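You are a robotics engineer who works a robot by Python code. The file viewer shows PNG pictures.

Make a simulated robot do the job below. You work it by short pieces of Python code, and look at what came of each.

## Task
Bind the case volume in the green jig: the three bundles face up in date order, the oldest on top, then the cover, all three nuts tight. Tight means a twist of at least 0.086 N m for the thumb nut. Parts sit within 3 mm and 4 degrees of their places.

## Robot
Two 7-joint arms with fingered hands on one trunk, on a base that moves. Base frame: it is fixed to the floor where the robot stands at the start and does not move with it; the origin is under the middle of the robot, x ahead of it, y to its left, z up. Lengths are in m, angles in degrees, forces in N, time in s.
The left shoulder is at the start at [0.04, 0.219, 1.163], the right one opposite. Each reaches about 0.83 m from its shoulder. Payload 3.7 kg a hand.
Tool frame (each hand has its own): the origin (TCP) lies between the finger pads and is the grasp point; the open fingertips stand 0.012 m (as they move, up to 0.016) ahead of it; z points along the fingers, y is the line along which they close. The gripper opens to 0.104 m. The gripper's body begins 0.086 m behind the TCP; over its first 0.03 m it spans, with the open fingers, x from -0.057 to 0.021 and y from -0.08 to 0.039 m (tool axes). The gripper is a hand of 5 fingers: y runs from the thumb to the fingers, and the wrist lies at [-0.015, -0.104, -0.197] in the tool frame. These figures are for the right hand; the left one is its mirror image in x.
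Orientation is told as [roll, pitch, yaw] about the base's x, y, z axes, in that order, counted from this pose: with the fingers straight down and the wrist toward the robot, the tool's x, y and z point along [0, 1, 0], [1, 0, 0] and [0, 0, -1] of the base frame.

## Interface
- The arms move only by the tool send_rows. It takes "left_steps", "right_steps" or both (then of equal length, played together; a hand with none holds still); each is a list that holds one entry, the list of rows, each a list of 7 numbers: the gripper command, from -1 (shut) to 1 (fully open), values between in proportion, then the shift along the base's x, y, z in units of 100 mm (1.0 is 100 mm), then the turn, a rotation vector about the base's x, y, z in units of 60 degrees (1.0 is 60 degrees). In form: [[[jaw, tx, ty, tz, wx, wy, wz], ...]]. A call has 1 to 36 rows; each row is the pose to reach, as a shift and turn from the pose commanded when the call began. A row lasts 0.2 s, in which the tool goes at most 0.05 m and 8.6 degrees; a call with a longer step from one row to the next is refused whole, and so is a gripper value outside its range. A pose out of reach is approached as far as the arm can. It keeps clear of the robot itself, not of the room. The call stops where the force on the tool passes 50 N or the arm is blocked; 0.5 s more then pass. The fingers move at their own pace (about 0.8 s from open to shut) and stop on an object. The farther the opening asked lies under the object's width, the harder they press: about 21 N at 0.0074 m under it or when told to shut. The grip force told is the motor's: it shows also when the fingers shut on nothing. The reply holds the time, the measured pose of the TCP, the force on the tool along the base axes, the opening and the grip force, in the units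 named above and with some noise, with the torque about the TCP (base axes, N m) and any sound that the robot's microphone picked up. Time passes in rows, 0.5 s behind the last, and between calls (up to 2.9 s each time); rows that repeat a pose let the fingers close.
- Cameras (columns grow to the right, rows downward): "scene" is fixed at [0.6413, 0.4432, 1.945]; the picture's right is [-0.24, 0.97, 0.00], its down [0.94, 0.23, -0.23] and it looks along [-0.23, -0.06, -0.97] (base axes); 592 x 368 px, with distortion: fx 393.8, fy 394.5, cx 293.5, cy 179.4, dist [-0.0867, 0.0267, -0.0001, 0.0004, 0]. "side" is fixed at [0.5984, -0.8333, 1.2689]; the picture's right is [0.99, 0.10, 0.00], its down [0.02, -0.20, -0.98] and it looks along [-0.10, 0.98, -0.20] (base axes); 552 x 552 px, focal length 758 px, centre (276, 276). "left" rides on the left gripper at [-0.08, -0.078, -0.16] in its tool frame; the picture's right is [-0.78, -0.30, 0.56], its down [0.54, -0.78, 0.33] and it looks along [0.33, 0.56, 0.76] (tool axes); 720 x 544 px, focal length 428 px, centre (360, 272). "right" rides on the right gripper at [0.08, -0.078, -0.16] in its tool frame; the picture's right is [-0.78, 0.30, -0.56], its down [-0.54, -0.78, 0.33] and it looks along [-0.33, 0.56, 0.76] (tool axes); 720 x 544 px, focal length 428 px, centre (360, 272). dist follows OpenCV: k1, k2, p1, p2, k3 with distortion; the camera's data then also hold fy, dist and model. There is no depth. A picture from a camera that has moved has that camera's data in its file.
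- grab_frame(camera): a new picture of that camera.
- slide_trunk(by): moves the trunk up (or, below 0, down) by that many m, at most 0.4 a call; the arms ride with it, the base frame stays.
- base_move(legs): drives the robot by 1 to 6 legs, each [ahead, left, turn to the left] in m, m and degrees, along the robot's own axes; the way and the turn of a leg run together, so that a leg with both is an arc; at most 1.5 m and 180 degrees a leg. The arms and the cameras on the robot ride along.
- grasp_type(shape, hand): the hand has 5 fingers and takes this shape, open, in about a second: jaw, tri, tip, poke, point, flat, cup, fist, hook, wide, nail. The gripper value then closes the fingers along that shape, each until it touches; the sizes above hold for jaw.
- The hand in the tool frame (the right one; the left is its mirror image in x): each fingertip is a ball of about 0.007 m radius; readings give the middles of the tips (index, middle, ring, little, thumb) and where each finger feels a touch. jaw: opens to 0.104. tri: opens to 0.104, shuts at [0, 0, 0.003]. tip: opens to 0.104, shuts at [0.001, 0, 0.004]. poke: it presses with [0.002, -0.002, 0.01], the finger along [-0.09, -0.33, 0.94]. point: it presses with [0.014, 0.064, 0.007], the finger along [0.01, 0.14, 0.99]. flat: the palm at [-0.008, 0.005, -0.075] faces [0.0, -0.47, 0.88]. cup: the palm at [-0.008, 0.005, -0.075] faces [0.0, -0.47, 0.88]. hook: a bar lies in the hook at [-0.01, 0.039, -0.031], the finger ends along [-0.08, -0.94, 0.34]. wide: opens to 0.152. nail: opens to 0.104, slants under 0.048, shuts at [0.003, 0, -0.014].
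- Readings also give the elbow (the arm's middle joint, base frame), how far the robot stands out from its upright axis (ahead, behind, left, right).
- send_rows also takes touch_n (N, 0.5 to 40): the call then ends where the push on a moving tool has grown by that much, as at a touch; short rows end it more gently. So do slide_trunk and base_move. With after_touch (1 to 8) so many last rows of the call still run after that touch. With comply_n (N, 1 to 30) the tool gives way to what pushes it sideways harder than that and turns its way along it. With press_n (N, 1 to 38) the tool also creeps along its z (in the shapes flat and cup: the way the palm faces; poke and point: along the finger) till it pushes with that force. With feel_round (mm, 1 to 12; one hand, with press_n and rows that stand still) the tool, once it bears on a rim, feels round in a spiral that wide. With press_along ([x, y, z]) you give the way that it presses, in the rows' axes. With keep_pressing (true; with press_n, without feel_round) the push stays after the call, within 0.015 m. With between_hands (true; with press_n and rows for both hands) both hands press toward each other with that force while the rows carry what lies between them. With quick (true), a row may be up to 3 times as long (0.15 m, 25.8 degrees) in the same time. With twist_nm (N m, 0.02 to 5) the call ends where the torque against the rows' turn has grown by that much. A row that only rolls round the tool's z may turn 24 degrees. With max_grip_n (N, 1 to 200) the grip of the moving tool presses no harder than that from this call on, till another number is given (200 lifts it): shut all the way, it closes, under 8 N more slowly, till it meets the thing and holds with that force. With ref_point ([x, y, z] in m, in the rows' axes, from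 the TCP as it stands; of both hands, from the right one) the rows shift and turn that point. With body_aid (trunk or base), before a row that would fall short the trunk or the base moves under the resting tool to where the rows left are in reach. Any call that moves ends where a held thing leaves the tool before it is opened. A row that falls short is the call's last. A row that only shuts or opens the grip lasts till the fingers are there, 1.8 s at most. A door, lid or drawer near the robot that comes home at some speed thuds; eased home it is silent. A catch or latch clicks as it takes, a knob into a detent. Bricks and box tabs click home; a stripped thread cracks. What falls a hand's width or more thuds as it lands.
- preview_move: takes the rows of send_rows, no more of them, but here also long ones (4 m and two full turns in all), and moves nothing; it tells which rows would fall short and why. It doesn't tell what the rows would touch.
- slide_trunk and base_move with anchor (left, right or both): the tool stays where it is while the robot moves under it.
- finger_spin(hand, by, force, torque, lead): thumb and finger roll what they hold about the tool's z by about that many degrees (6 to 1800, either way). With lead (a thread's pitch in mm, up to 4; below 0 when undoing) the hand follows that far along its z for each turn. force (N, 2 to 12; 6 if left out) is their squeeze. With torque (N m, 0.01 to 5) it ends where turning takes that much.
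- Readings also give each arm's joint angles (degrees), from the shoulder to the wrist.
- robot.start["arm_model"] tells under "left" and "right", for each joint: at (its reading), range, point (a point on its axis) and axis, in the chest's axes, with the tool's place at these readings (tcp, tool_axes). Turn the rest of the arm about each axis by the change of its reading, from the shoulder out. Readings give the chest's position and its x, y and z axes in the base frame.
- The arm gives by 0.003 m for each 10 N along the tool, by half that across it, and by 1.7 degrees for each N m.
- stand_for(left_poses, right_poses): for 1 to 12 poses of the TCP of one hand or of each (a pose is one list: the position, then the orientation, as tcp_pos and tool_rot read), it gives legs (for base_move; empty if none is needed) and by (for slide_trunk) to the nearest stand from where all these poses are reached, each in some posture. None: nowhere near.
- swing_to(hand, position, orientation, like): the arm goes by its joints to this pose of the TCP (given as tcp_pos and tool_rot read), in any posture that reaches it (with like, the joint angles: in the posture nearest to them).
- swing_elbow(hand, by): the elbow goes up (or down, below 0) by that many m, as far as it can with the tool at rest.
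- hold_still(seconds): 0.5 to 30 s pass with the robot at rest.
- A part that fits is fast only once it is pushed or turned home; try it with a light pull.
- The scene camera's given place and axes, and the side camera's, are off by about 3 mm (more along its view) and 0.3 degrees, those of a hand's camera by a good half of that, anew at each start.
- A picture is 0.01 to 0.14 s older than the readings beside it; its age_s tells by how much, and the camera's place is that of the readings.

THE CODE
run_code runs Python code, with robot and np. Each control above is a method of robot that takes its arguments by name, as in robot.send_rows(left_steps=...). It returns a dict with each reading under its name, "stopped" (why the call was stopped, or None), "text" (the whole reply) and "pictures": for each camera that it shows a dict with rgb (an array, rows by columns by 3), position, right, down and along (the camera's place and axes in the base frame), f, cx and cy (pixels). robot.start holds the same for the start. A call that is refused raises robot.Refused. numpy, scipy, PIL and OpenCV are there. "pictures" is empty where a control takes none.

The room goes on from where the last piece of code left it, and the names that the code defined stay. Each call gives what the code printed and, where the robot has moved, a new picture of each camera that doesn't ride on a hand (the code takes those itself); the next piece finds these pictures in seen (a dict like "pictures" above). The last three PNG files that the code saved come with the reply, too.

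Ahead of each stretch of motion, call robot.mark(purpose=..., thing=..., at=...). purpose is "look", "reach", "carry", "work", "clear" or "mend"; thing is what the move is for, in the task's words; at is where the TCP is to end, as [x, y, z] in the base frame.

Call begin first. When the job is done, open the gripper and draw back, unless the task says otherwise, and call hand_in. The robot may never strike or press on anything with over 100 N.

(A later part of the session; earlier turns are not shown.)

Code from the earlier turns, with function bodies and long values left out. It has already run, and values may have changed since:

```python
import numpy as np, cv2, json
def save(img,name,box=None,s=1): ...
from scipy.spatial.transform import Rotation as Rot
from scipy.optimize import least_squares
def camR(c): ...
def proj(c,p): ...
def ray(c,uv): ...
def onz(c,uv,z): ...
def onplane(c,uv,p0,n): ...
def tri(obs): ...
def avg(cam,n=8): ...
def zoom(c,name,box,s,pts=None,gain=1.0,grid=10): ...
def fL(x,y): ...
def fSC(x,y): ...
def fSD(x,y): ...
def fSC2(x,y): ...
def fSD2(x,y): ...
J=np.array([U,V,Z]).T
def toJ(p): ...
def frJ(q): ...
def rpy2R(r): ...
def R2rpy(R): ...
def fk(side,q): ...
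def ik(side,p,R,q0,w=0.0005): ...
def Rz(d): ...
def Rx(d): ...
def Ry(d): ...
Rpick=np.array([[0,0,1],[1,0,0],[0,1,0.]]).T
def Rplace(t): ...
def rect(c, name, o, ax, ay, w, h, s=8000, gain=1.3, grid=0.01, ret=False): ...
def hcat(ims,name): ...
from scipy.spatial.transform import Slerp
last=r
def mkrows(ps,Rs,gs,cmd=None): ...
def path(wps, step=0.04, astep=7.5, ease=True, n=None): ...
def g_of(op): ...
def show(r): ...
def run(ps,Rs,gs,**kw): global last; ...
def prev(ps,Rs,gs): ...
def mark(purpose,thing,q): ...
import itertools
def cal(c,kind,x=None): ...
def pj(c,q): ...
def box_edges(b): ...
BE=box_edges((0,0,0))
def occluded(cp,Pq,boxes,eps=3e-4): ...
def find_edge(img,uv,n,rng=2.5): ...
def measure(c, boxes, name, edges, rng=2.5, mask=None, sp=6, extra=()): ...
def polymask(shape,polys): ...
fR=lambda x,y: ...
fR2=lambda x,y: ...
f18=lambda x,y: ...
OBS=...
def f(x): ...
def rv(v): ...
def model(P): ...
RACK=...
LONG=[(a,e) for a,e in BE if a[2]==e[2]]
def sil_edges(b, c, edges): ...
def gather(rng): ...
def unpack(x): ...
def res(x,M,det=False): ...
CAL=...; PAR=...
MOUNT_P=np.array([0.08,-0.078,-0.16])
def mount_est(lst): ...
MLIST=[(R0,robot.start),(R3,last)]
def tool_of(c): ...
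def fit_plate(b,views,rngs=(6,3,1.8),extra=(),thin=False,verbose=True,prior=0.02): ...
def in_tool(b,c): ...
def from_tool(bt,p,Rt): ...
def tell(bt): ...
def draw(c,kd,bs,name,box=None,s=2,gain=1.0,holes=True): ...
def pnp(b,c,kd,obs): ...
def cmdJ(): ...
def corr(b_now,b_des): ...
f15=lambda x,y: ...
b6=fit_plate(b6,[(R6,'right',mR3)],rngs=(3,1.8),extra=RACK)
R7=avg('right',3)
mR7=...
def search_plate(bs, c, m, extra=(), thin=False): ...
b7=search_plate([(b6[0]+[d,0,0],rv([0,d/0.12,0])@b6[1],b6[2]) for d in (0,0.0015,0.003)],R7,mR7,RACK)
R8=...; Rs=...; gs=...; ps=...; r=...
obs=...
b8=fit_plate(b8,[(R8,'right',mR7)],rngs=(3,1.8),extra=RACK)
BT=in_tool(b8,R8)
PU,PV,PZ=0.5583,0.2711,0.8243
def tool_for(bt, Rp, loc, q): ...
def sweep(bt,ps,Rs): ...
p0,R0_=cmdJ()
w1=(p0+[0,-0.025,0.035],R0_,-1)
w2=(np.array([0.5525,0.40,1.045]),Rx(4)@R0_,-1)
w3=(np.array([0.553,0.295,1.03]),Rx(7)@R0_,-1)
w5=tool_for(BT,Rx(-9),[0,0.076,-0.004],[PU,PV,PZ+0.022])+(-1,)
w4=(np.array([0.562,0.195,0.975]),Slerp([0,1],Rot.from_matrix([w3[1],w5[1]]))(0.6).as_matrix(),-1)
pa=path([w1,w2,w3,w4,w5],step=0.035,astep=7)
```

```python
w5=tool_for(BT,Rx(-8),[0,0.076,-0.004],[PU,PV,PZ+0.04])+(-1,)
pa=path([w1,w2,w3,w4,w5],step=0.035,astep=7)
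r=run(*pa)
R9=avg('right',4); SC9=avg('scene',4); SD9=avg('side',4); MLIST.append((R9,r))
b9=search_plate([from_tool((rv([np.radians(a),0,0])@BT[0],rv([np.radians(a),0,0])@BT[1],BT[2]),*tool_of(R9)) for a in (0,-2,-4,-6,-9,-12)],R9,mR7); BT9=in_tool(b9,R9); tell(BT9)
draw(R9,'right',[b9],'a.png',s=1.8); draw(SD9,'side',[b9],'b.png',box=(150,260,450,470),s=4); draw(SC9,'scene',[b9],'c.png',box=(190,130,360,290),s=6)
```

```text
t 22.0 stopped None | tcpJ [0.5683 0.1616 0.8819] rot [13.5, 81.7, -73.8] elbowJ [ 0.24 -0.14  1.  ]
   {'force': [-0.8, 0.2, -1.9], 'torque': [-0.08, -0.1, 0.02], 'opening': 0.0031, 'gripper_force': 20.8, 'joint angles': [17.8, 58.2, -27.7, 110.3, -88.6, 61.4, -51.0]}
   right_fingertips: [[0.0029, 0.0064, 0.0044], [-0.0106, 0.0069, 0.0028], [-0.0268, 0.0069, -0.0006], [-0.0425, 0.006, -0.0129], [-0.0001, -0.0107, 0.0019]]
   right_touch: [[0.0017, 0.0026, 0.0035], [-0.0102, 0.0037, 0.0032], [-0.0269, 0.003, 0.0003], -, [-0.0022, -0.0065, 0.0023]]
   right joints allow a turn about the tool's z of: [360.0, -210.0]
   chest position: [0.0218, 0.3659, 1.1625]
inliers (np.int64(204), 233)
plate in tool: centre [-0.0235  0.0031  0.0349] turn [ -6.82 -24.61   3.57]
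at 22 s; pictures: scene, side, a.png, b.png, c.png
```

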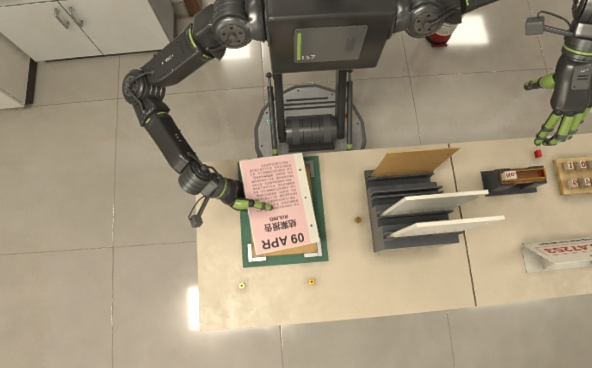

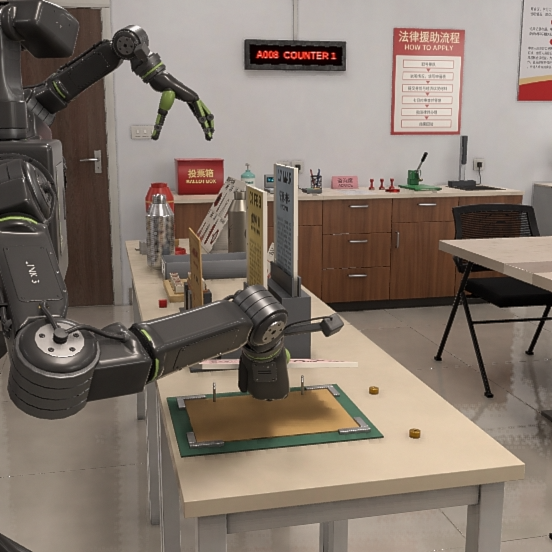

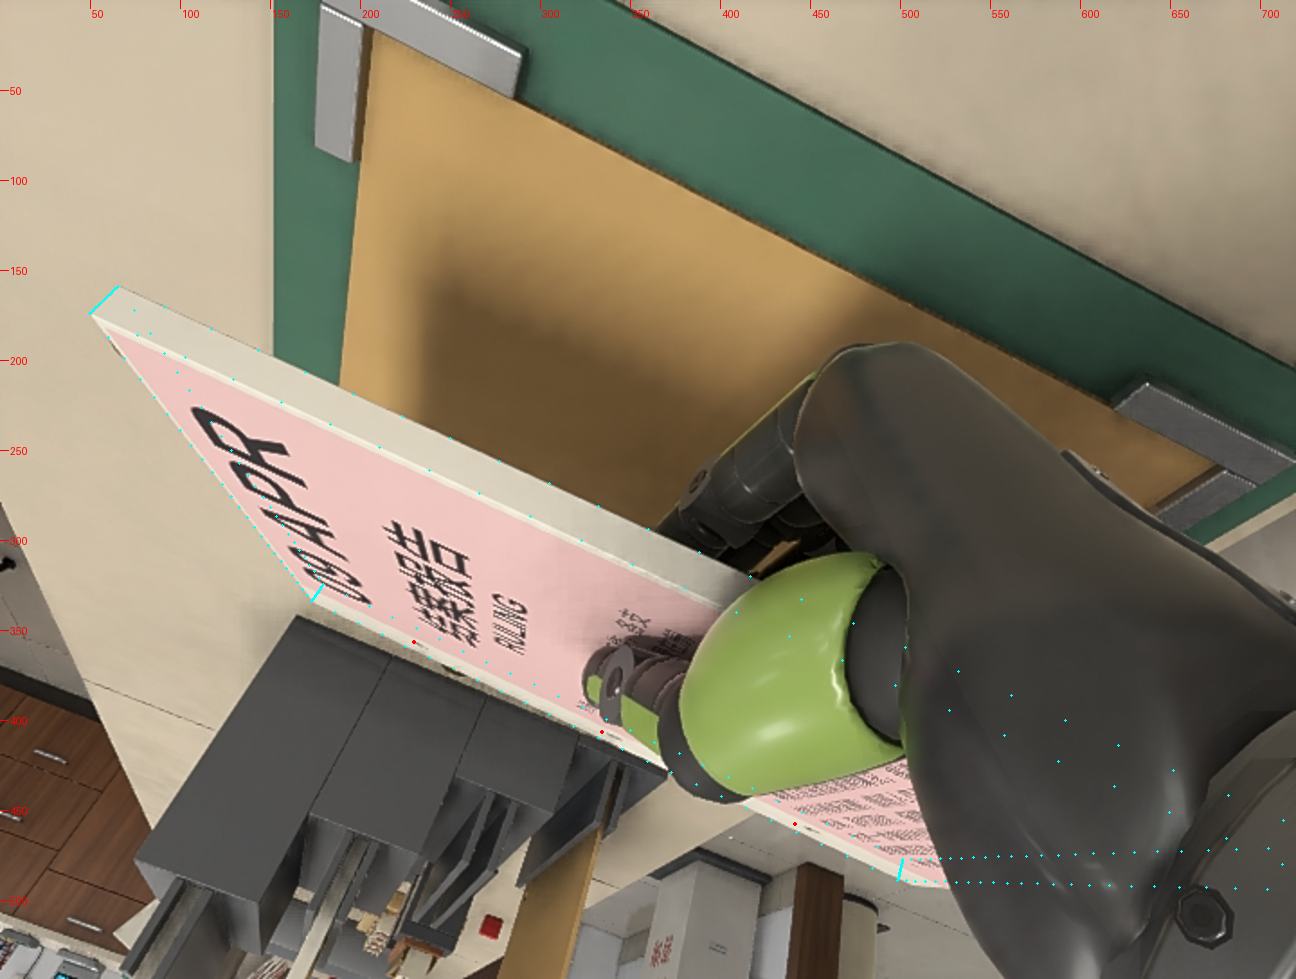

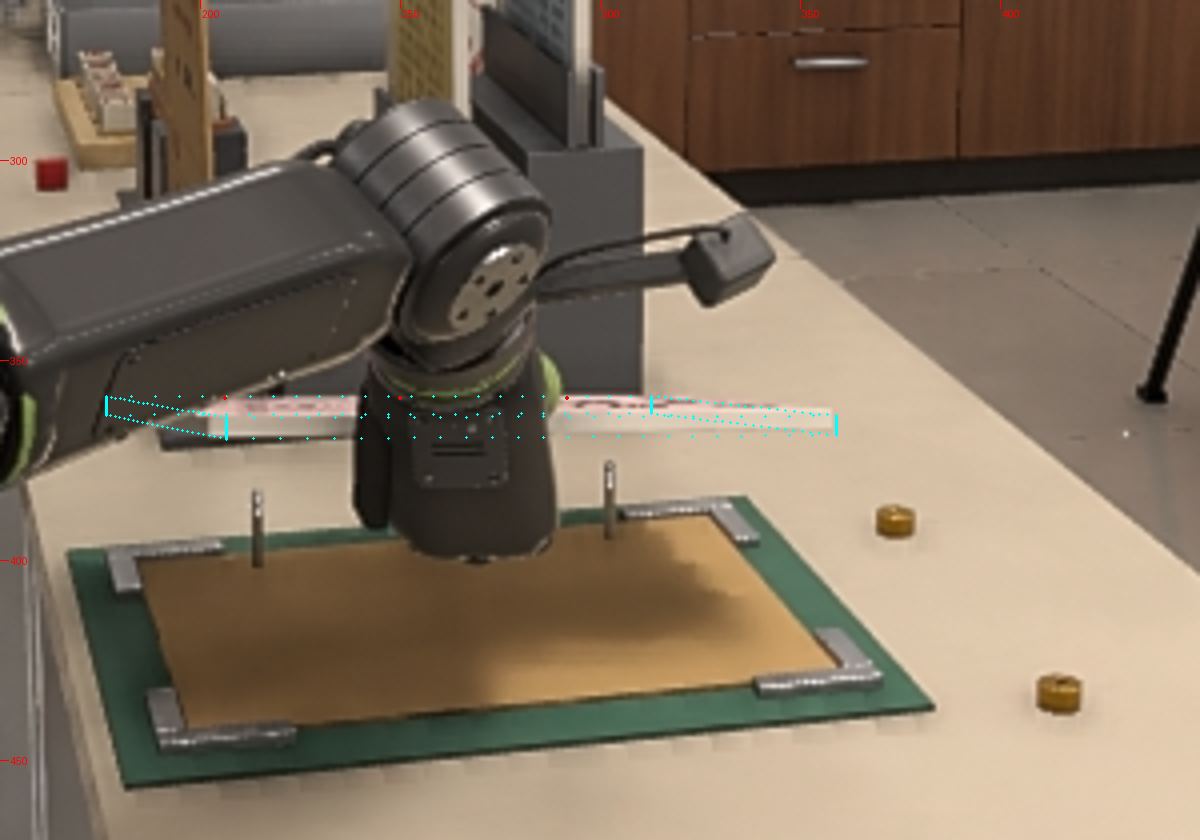

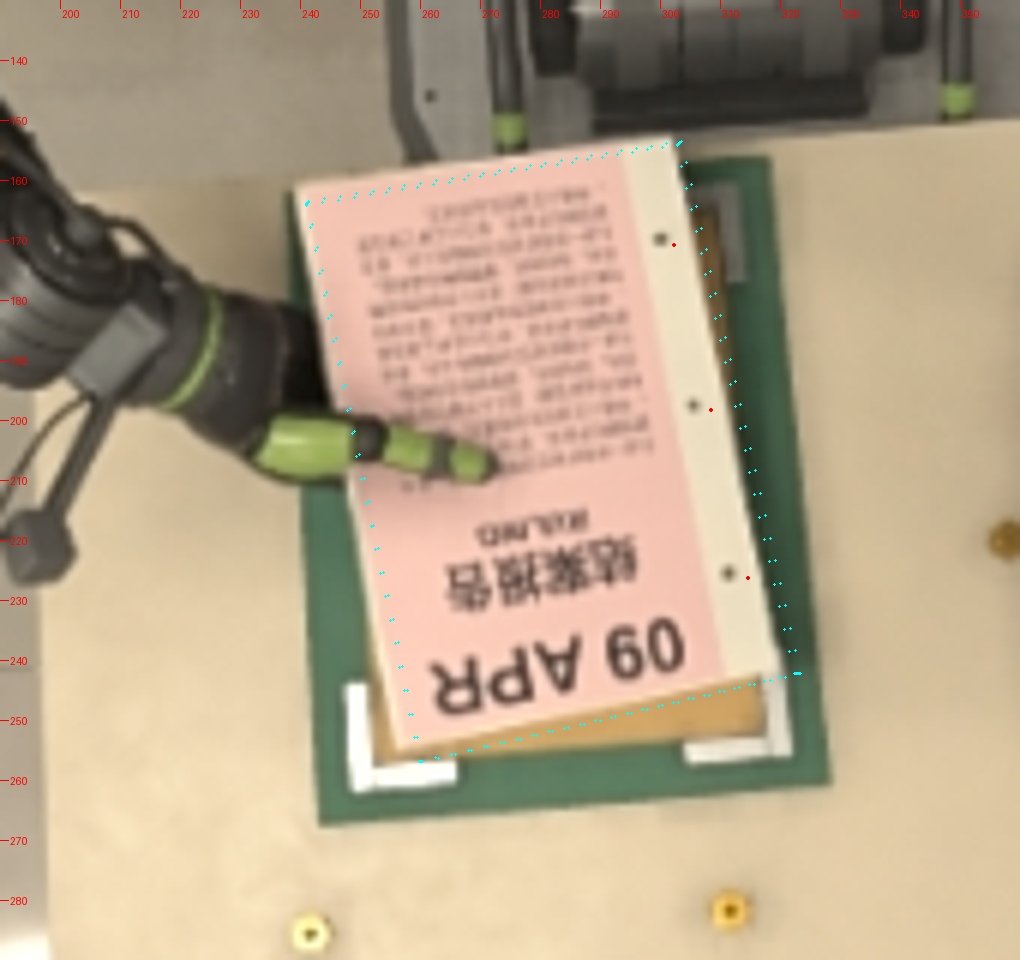

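```python
def blob(c,uv,rad=2.6,dark=True):
    img=c['rgb'].astype(float).mean(2); uv=np.array(uv,float)
    for _ in range(4):
        x0,y0=int(uv[0])-6,int(uv[1])-6; yy,xx=np.mgrid[y0:y0+13,x0:x0+13]; sub=img[y0:y0+13,x0:x0+13]
        d=np.hypot(xx+.5-uv[0],yy+.5-uv[1]); bg=np.median(sub[(d>rad-0.5)&(d<rad+1)])
        w=np.clip((bg-sub) if dark else (sub-bg),0,None); w=np.clip(w-0.15*w[d<rad].max(),0,None)*(d<rad)
        if w.sum()<=0: return uv,0
        uv=np.array([((xx+.5)*w).sum(),((yy+.5)*w).sum()])/w.sum()
    return uv,w.max()
def pnp_multi(b,obs):
    c0,Ro,h=b; cs=[(cal(c,kd),np.array(l),np.array(uv)) for c,kd,l,uv in obs]
    def f(x): return np.concatenate([(pj(cc,c0+x[:3]+rv(x[3:])@Ro@l)[0]-uv) for cc,l,uv in cs]+[x*3])
    s=least_squares(f,np.zeros(6),x_scale=0.001); print('pnp res',s.fun[:-6].round(1)); return (c0+s.x[:3],rv(s.x[3:])@Ro,h)
def report(b):
    e=Rot.from_matrix(b[1]).as_euler('xyz',degrees=True); print('plate rpy',e.round(2))
    for x in(-0.08,0,0.08): print('  hole bottom - post tip (mm)',(1000*(b[0]+b[1]@[x,0.076,-b[2][2]]-[PU+x,PV,PZ])).round(1))
fs=lambda x,y:(190+x/6,130+y/6)
hs=[blob(SC9,fs(*p))[0] for p in [(661,239),(694,405),(728,573)]]; print(hs)
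obs=[(SC9,'scene',[x,0.076,0.003],u) for x,u in zip((-0.08,0,0.08),hs)]
obs+=[(R9,'right',[0.1285,-0.091,0.004],f18(91,314)),(R9,'right',[0.1285,-0.091,-0.004],f18(119,287)),(R9,'right',[0.08,0.076,0.004],f18(422,646)),(R9,'right',[0,0.076,0.004],f18(613,737)),(R9,'right',[-0.08,0.076,0.004],f18(812,830)),(SC9,'scene',[0.1285,-0.091,0.004],fs(397,750)),(SC9,'scene',[-0.1285,-0.091,0.004],fs(292,187))]
b9=pnp_multi(b9,obs); report(b9)
def handmask(c,kd,p,Rt,rad=0.012):
    # rough mask of the right hand and forearm for a fixed camera
    cc=cal(c,kd); m=np.zeros(c['rgb'].shape[:2],np.uint8)
    groups=[[[x,y,z] for x in(-0.016,0.018) for y,z in[(-0.005,0.014),(-0.02,0.014),(-0.06,-0.06),(-0.06,-0.11),(-0.01,-0.11),(-0.01,-0.06)]],
            [[x,y,z] for x in(-0.062,0.03) for y,z in[(0.04,-0.07),(0.0,-0.07),(-0.07,-0.11),(-0.15,-0.19),(-0.07,-0.24),(0.03,-0.11)]]]
    for g in groups:
        uv=pj(cc,p+np.array(g)@Rt.T); cv2.fillConvexPoly(m,cv2.convexHull(uv.astype(np.float32)).round().astype(np.int32),1)
    if kd=='side':
        el=toJ(last['right_elbow']); wr=p+Rt@[-0.015,-0.104,-0.197]
        a,bq=pj(cc,[el,wr]); cv2.line(m,tuple(a.round().astype(int)),tuple(bq.round().astype(int)),1,80)
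    return cv2.dilate(m,np.ones((3,3),np.uint8)).astype(bool)
def fit3(b,Rc,SCc,SDc,m,rngs=(2.5,1.5,1.5)):
    p,Rt=tool_of(Rc)
    return fit_plate(b,[(Rc,'right',m),(SCc,'scene',handmask(SCc,'scene',p,Rt)),(SDc,'side',handmask(SDc,'side',p,Rt))],rngs=rngs)
b9=fit3(b9,R9,SC9,SD9,mR7); report(b9); BT9=in_tool(b9,R9); tell(BT9)
print('scene holes res',[ (pj(cal(SC9,'scene'),b9[0]+b9[1]@[x,0.076,0.003])[0]-u).round(2) for x,u in zip((-0.08,0,0.08),hs)])
br=fit_plate(b9,[(R9,'right',mR7)],rngs=(1.5,1.5)); report(br)
Bm=model(PAR)
draw(R9,'right',[b9,Bm['mat'],Bm['brd']],'a.png',s=1.8,holes=True); draw(SD9,'side',[b9],'b.png',box=(150,260,450,470),s=4); draw(SC9,'scene',[b9],'c.png',box=(190,130,360,290),s=6)
```

```text
[array([300.1856, 169.8873]), array([305.6381, 197.621 ]), array([311.4512, 225.5673])]
pnp res [ 0.1 -0.5  0.3 -0.6  0.3 -0.5 -0.6  0.6  0.5 -0.9 -0.5 -0.   0.8 -0.  -0.1 -0.   0.9 -0.2  0.8 -0.2]
plate rpy [-14.91   5.87   6.95]
  hole bottom - post tip (mm) [-18.5 -15.6  37.7]
  hole bottom - post tip (mm) [-19.6  -6.   29.5]
  hole bottom - post tip (mm) [-20.6   3.6  21.3]
fit [(221, 0.07), (51, 0.21), (19, 0.35)]
plate rpy [-14.85   5.82   6.76]
  hole bottom - post tip (mm) [-18.2 -15.5  37.8]
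  hole bottom - post tip (mm) [-19.1  -6.1  29.7]
  hole bottom - post tip (mm) [-20.1   3.2  21.6]
plate in tool: centre [-0.0262  0.0001  0.0267] turn [ -7.31 -23.52   2.99]
scene holes res [array([ 0.14, -0.35]), array([ 0.29, -0.47]), array([ 0.18, -0.32])]
fit [(233, 0.1)]
plate rpy [-14.19   6.5    7.77]
  hole bottom - post tip (mm) [-14.5 -10.3  35.6]
  hole bottom - post tip (mm) [-15.8   0.5  26.6]
  hole bottom - post tip (mm) [-17.   11.2  17.5]
at 22 s; pictures: a.png, b.png, c.png
```

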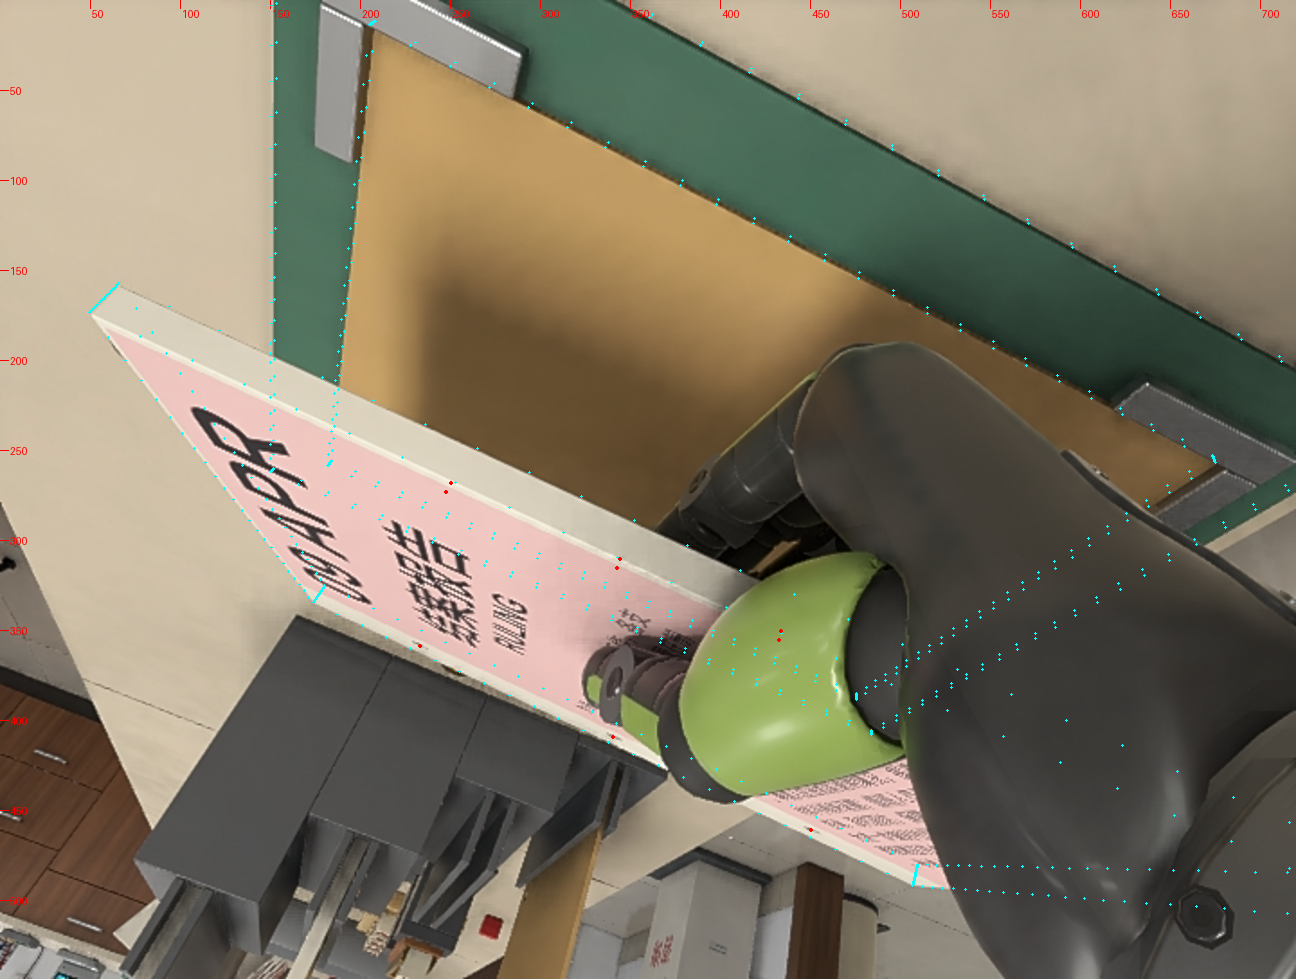

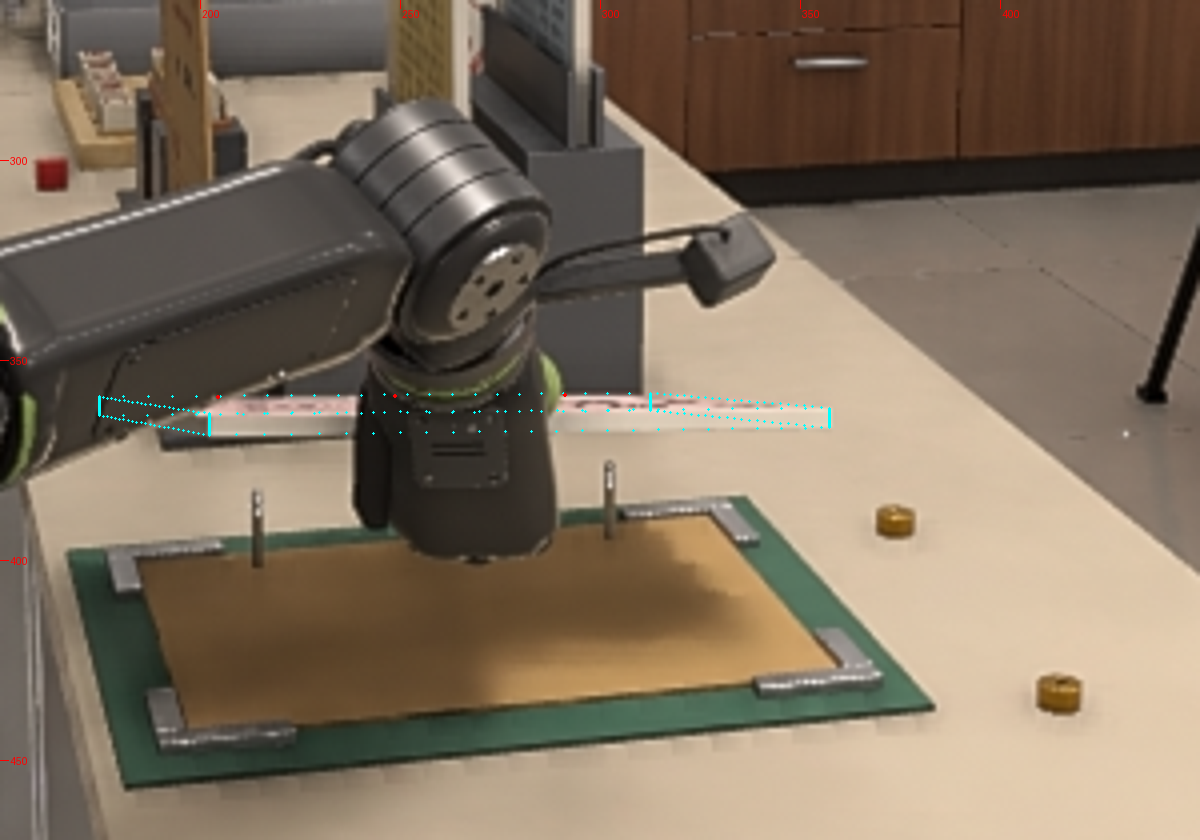

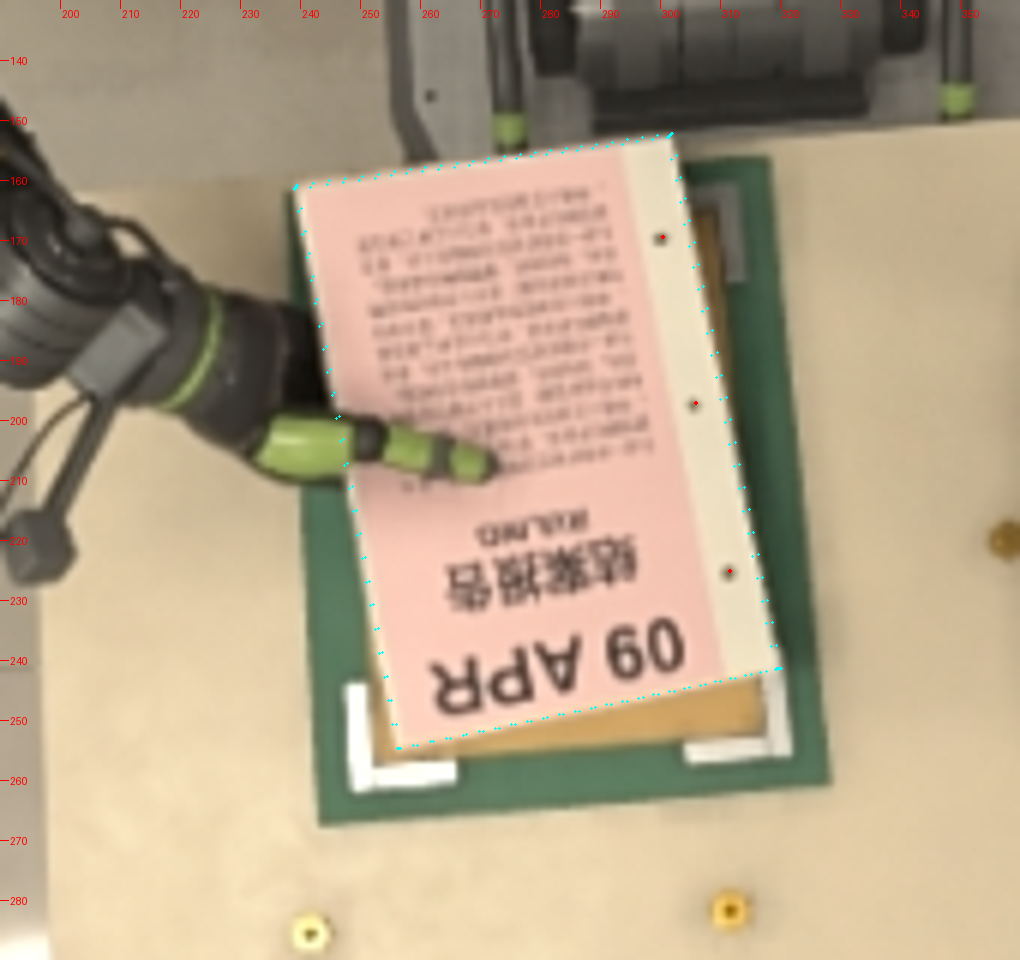

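```python
for c,rr in MLIST:
    p,Rt=tool_of(c); print((p-toJ(rr['right_tcp_pos']))*1000, Rot.from_matrix(Rt@(J.T@rpy2R(rr['right_tool_rot'])).T).as_rotvec(degrees=True).round(2))
MR,MP,_=mount_est(MLIST); print(MP); MP=(MP+MOUNT_P)/2
p,Rt=tool_of(R9); pc,Rc=cmdJ(); print('actual-cmd',(p-pc)*1000,Rot.from_matrix(Rt@Rc.T).as_rotvec(degrees=True))
Bm=model(PAR)
def pack(o): return np.array([x[1] for x in o]),np.array([x[2] for x in o]),np.array([x[3] for x in o])
def fitall(b,Rc,SCc,SDc,m,rngs=(2.5,1.5,1.5),holes=True,wR=1.0):
    c0,Ro,h=b; xr=CAL['right'].copy(); p,Rt=tool_of(Rc)
    mS=handmask(SCc,'scene',p,Rt); mD=handmask(SDc,'side',p,Rt); cS=cal(SCc,'scene'); cD=cal(SDc,'side')
    for rng in rngs:
        bb=(c0,Ro,h); cR=cal(Rc,'right',xr)
        oR=measure(cR,{'p':bb},'p',sil_edges(bb,cR,LONG),rng*1.3,m,sp=6)
        oS=measure(cS,{'p':bb},'p',sil_edges(bb,cS,LONG),rng,mS,sp=2.5)
        oD=measure(cD,{'p':bb},'p',sil_edges(bb,cD,BE),min(rng,1.5),mD,sp=3)
        oM=measure(cR,{'p':bb,'m':Bm['mat']},'m',sil_edges(Bm['mat'],cR,LONG),3,m,sp=8)
        hs=[(x,blob(SCc,pj(cS,c0+Ro@[x,0.076,h[2]*0.7])[0])) for x in(-0.08,0,0.08)] if holes else []
        hs=[(x,u) for x,(u,w) in hs if w>25]
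        dR,dS,dD,dM=[pack(o) if o else None for o in (oR,oS,oD,oM)]
        def e(cc,d,bx): return ((pj(cc,bx[0]+(d[0]*bx[2])@bx[1].T)-d[1])*d[2]).sum(1) if d is not None else np.zeros(0)
        def f(x,det=False):
            bx=(c0+x[:3],rv(x[3:6])@Ro,h); cr=cal(Rc,'right',xr+x[6:])
            r=[e(cr,dR,bx),e(cS,dS,bx),e(cD,dD,bx),e(cr,dM,Bm['mat']),np.concatenate([np.zeros(0)]+[pj(cS,bx[0]+bx[1]@[xx,0.076,h[2]*0.7])[0]-u for xx,u in hs])]
            if det: return r
            return np.concatenate([r[0]/0.9*wR,r[1]/0.3,r[2]/0.5,r[3]/1.2,r[4]/0.15,(xr+x[6:]-CAL['right'])/np.array([7e-4]*3+[1.5e-3]*3),x[:6]/0.05])
        s=least_squares(f,np.zeros(12),loss='soft_l1',x_scale=0.001)
        rr=f(s.x,True); c0=c0+s.x[:3]; Ro=rv(s.x[3:6])@Ro; xr=xr+s.x[6:]
    print('res R,S,D,M',[(len(r_),float(np.median(np.abs(r_)).round(2))) for r_ in rr[:4] if len(r_)],'holes',rr[4].round(2),'dcam',((xr-CAL['right'])*1000).round(1))
    return (c0,Ro,h)
b9=fitall(b9,R9,SC9,SD9,mR7); report(b9); BT=in_tool(b9,R9); tell(BT)
def des(b,tilt,dz,du=0,dv=0):
    Rp=Rx(-tilt); return (np.array([PU+du,PV+dv,PZ+dz])-Rp@[0,0.076,-b[2][2]],Rp,b[2])
KN=np.array([[-0.011,0.042,-0.03],[-0.011,0.04,-0.08],[-0.028,0.038,-0.03],[0.006,0.033,-0.03],[-0.05,0.03,-0.04],[-0.058,0.025,-0.085],[0.02,0.036,-0.08]])
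for tl in (10,12,14):
    p1,R1_=corr(b9,des(b9,tl,0.0)); print(tl,p1,'knuckle z',(p1+KN@R1_.T)[:,2])
```

```text
[0.5384 0.6861 0.4754] [0.04 0.05 0.04]
[-0.2856  0.4734 -0.8252] [-0.02  0.04 -0.06]
[ 1.08   -1.3487  1.5803] [ 0.01 -0.07  0.07]
[ 0.5948 -1.6726  1.4678] [ 0.03 -0.25 -0.03]
[-0.5718 -0.0597 -0.6824] [-0.06  0.01 -0.1 ]
[-0.2851 -0.8308  0.134 ] [-0.13  0.06 -0.01]
[ 0.08   -0.0777 -0.1606]
actual-cmd [-2.6654  0.5779  0.8092] [-0.2365  0.2102  0.1161]
res R,S,D,M [(133, 0.12), (99, 0.19), (33, 0.27), (81, 0.08)] holes [ 0.   -0.04  0.07 -0.16 -0.13 -0.01] dcam [-0.6 -1.2 -0.2 -0.9  0.4 -1.4]
plate rpy [-15.03   5.77   6.59]
  hole bottom - post tip (mm) [-17.5 -15.9  37.1]
  hole bottom - post tip (mm) [-18.5  -6.7  29.1]
  hole bottom - post tip (mm) [-19.4   2.4  21. ]
plate in tool: centre [-0.0253  0.0007  0.026 ] turn [ -7.51 -23.35   2.9 ]
10 [0.5739 0.1624 0.8444] knuckle z [0.802  0.8049 0.8044 0.8126 0.8105 0.8155 0.8118]
12 [0.5739 0.1632 0.8481] knuckle z [0.8067 0.8112 0.8089 0.8175 0.815  0.8213 0.8185]
14 [0.5739 0.1641 0.8519] knuckle z [0.8115 0.8175 0.8134 0.8224 0.8194 0.8271 0.8252]
at 22 s; pictures: none, as the robot has not moved
```

```python
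def look(BTg,m,n=4,tag='',**kw):
    global Rc_,SCc,SDc
    Rc_=avg('right',n); SCc=avg('scene',n); SDc=avg('side',n)
    b=fitall(from_tool(BTg,*tool_of(Rc_)),Rc_,SCc,SDc,m,**kw); report(b); tell(in_tool(b,Rc_))
    draw(Rc_,'right',[b],'a.png',s=1.5); draw(SDc,'side',[b],'b.png',box=(160,330,400,470),s=5); draw(SCc,'scene',[b],'c.png',box=(220,140,340,280),s=7)
    return b
p1,R1_=corr(b9,des(b9,12.5,0.006))
mark('carry','the 09 APR bundle',p1-[0,0,0.022])
pa=path([(p1,R1_,-1)],step=0.012,astep=3); pa=[x+[x[-1]] for x in pa]
r=run(*pa)
b=look(BT,mR7,rngs=(4,2.5,1.5,1.5))
```

```text
t 23.4 stopped None | tcpJ [0.5727 0.1625 0.8556] rot [60.7, 82.7, -33.8] elbowJ [ 0.22 -0.14  0.99]
   {'force': [-0.3, -0.3, -3.4], 'torque': [-0.08, -0.07, -0.01], 'opening': 0.0031, 'gripper_force': 21.2, 'joint angles': [8.6, 57.2, -26.4, 111.6, -94.7, 47.5, -51.0]}
   right_fingertips: [[0.0029, 0.0064, 0.0044], [-0.0106, 0.0069, 0.0028], [-0.0268, 0.0069, -0.0006], [-0.0425, 0.006, -0.0129], [-0.0001, -0.0107, 0.0019]]
   right_touch: [[0.0021, 0.0037, 0.0046], [-0.0104, 0.0036, 0.0035], [-0.0263, 0.0024, 0.0005], -, [-0.0021, -0.0062, 0.0017]]
   right joints allow a turn about the tool's z of: [360.0, -200.0]
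   chest position: [0.0216, 0.3659, 1.1626]
res R,S,D,M [(132, 0.13), (94, 0.16), (16, 0.37), (85, 0.15)] holes [-0.08 -0.03  0.1  -0.08  0.1  -0.02] dcam [ 0.5 -0.9 -1.2  1.  -2.1 -1.5]
plate rpy [-12.76   0.03   0.36]
  hole bottom - post tip (mm) [ 0.1 -1.9  5.3]
  hole bottom - post tip (mm) [ 0.1 -1.4  5.2]
  hole bottom - post tip (mm) [ 0.1 -0.9  5.2]
plate in tool: centre [-0.0265  0.0003  0.0248] turn [ -7.56 -23.95   2.93]
at 23 s; pictures: scene, side, a.png, b.png, c.png
```

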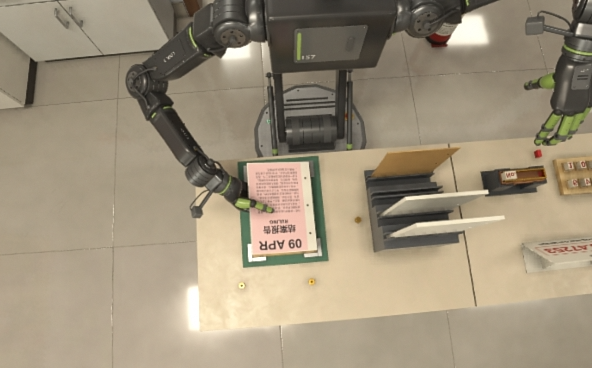

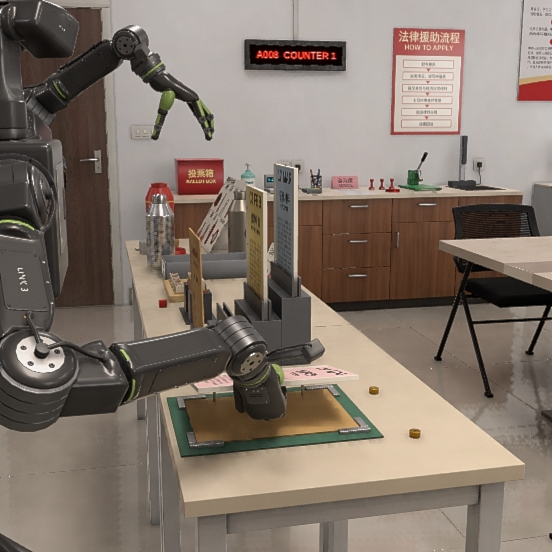

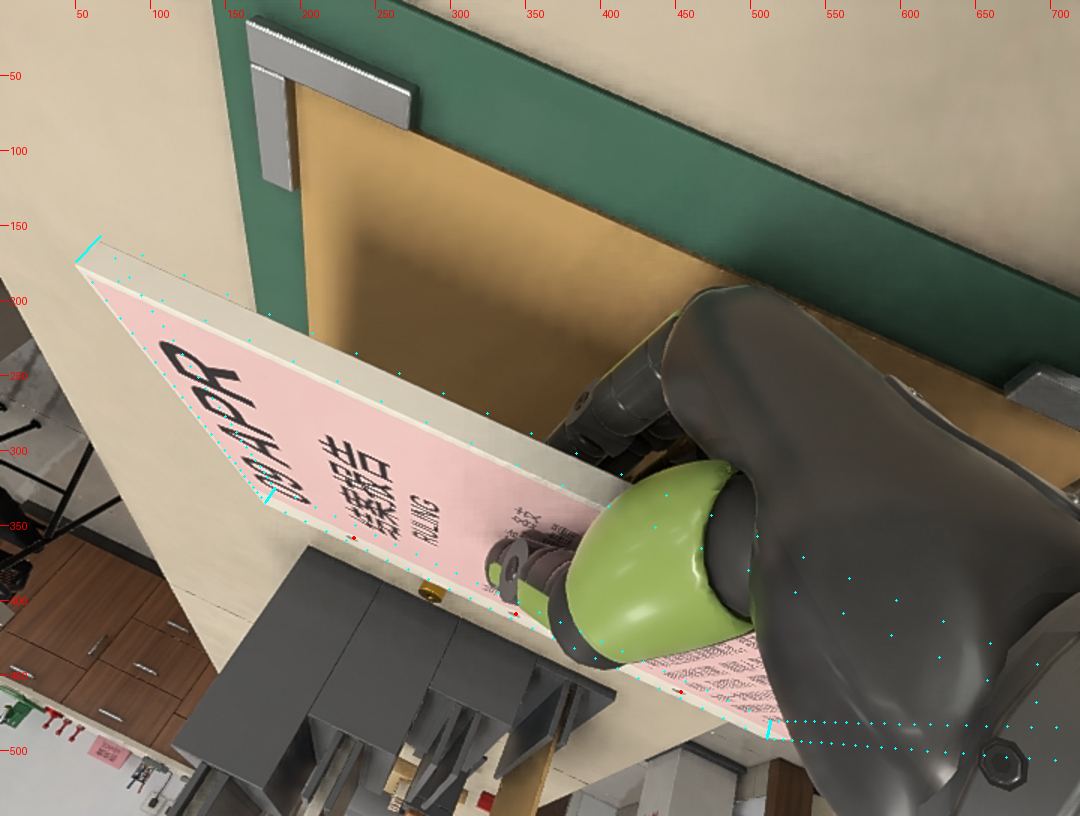

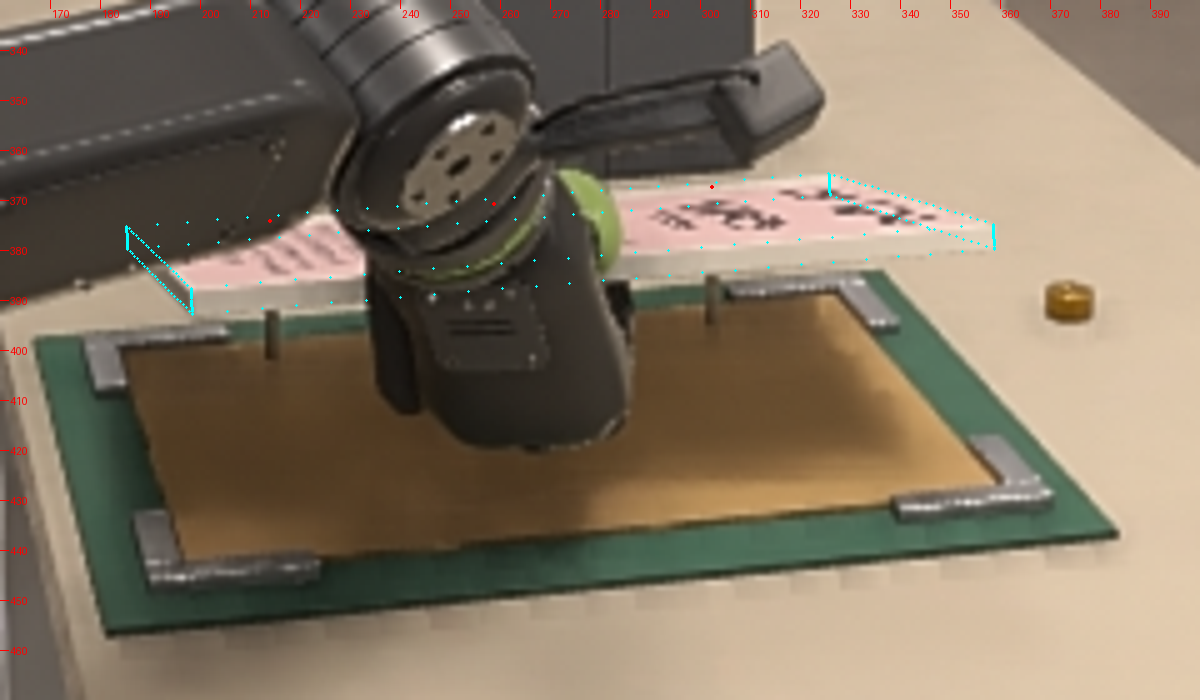

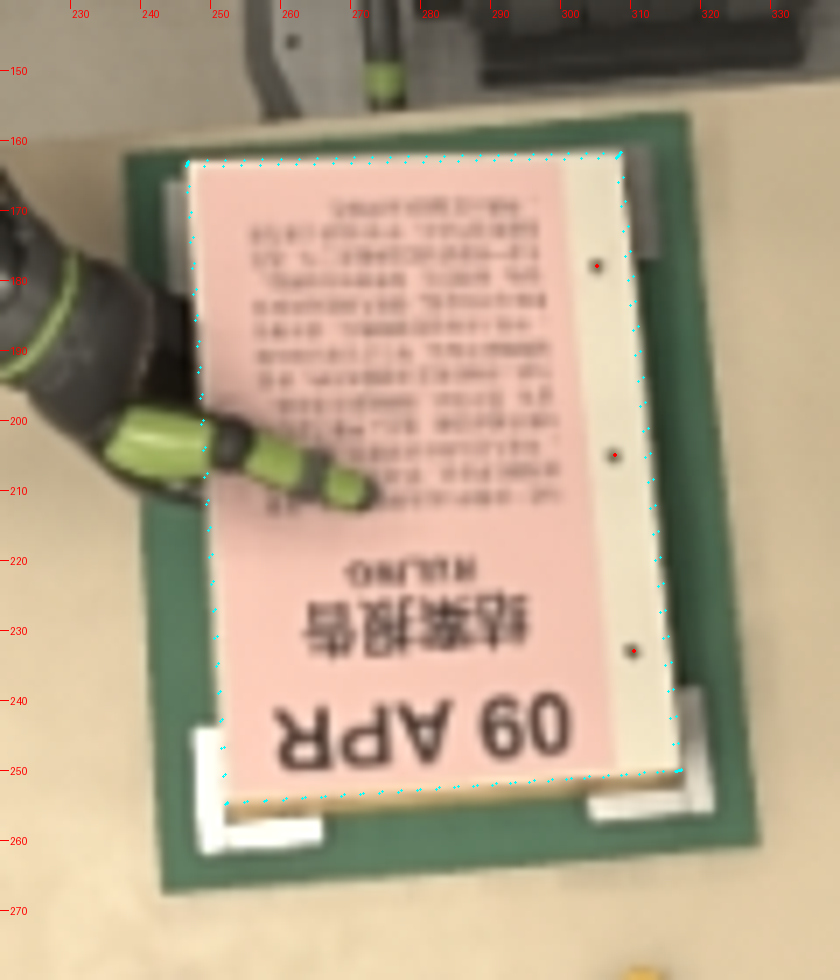

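```python
for k in ['p1bot','p1top','p2bot','p2top','p3bot','p3top','nutA','nutB','nutC']:
    q,e=tri([(cal(c,kd),uv) for kk,c,kd,uv in OBS if kk==k]); print(k,toJ(q),e)
BT=in_tool(b,Rc_)
pA,RA=corr(b,des(b,12.7,0.001,dv=-0.0004)); pB,RB=corr(b,des(b,12.7,-0.0155,dv=-0.0008))
print(pB,(pB+KN@RB.T)[:,2])
pa=path([(pA,RA,-1),(pB,RB,-1)],step=0.004,astep=2,ease=False)
r=run(*pa,touch_n=4)
b=look(BT,mR7,rngs=(4,2.5,1.5,1.5),holes=False)
zoom(Rc_,'a.png',(170,300,520,520),4)
```

```text
p1bot [0.4783 0.2708 0.7867] [array([-0., -0.]), array([-0.,  0.])]
p1top [0.479  0.2711 0.8226] [array([0.2, 0.2]), array([ 0.2, -0. ])]
p2bot [0.5585 0.271  0.7866] [array([0.2, 0.1]), array([ 0.1, -0.1]), array([-0., -0.])]
p2top [0.5586 0.2709 0.8234] [array([ 0.1, -0.3]), array([ 0.1, -0. ]), array([-0.4,  0.1])]
p3bot [0.6386 0.2709 0.7865] [array([0.2, 0.2]), array([ 0. , -0.1]), array([ 0.2, -0.2])]
p3top [0.6384 0.2707 0.8228] [array([ 0.2, -0.5]), array([ 0.1, -0.1]), array([-0.7,  0.1])]
nutA [0.6063 0.4182 0.7901] [array([-0.4, -0.1]), array([-0. , -0.2]), array([0.2, 0.2]), array([0.1, 0.2])]
nutB [0.7727 0.2656 0.7906] [array([-0.1, -0.2]), array([ 0., -0.]), array([-0.1,  0.1]), array([-0., -0.])]
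nutC [0.7684 0.0653 0.7907] [array([-0.4, -0.1]), array([ 0.1, -0. ]), array([-0. ,  0.2]), array([0.1, 0.3])]
[0.5731 0.1638 0.8343] [0.7931 0.7979 0.7952 0.8039 0.8012 0.8079 0.8053]
t 25.5 stopped None | tcpJ [0.5707 0.1636 0.8352] rot [61.9, 82.8, -33.0] elbowJ [ 0.21 -0.14  0.98]
   {'force': [-0.6, -0.3, -2.2], 'torque': [-0.08, -0.01, 0.02], 'opening': 0.0028, 'gripper_force': 21.2, 'joint angles': [7.0, 55.8, -27.3, 109.6, -95.2, 45.5, -53.4]}
   right_fingertips: [[0.0067, 0.0079, 0.004], [-0.0106, 0.0069, 0.0028], [-0.0279, 0.0078, 0.0005], [-0.0425, 0.006, -0.0129], [0.0013, -0.0103, 0.0024]]
   right_touch: [[0.0071, 0.0042, 0.0056], [-0.01, 0.0028, 0.0024], [-0.0283, 0.0018, 0.001], -, [0.001, -0.0051, 0.0027]]
   right joints allow a turn about the tool's z of: [360.0, -200.0]
   chest position: [0.0215, 0.3657, 1.1626]
res R,S,D,M [(137, 0.13), (91, 0.17), (34, 0.12), (92, 0.13)] holes [] dcam [ 0.4 -0.6 -1.  -0.  -1.9 -2.3]
plate rpy [-10.62   0.11  -0.15]
  hole bottom - post tip (mm) [  2.2  -1.2 -12.3]
  hole bottom - post tip (mm) [  2.2  -1.4 -12.4]
  hole bottom - post tip (mm) [  2.2  -1.6 -12.6]
plate in tool: centre [-0.0233 -0.0003  0.0249] turn [ -5.88 -23.77   3.51]
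at 26 s; pictures: scene, side, b.png, c.png, a.png
```

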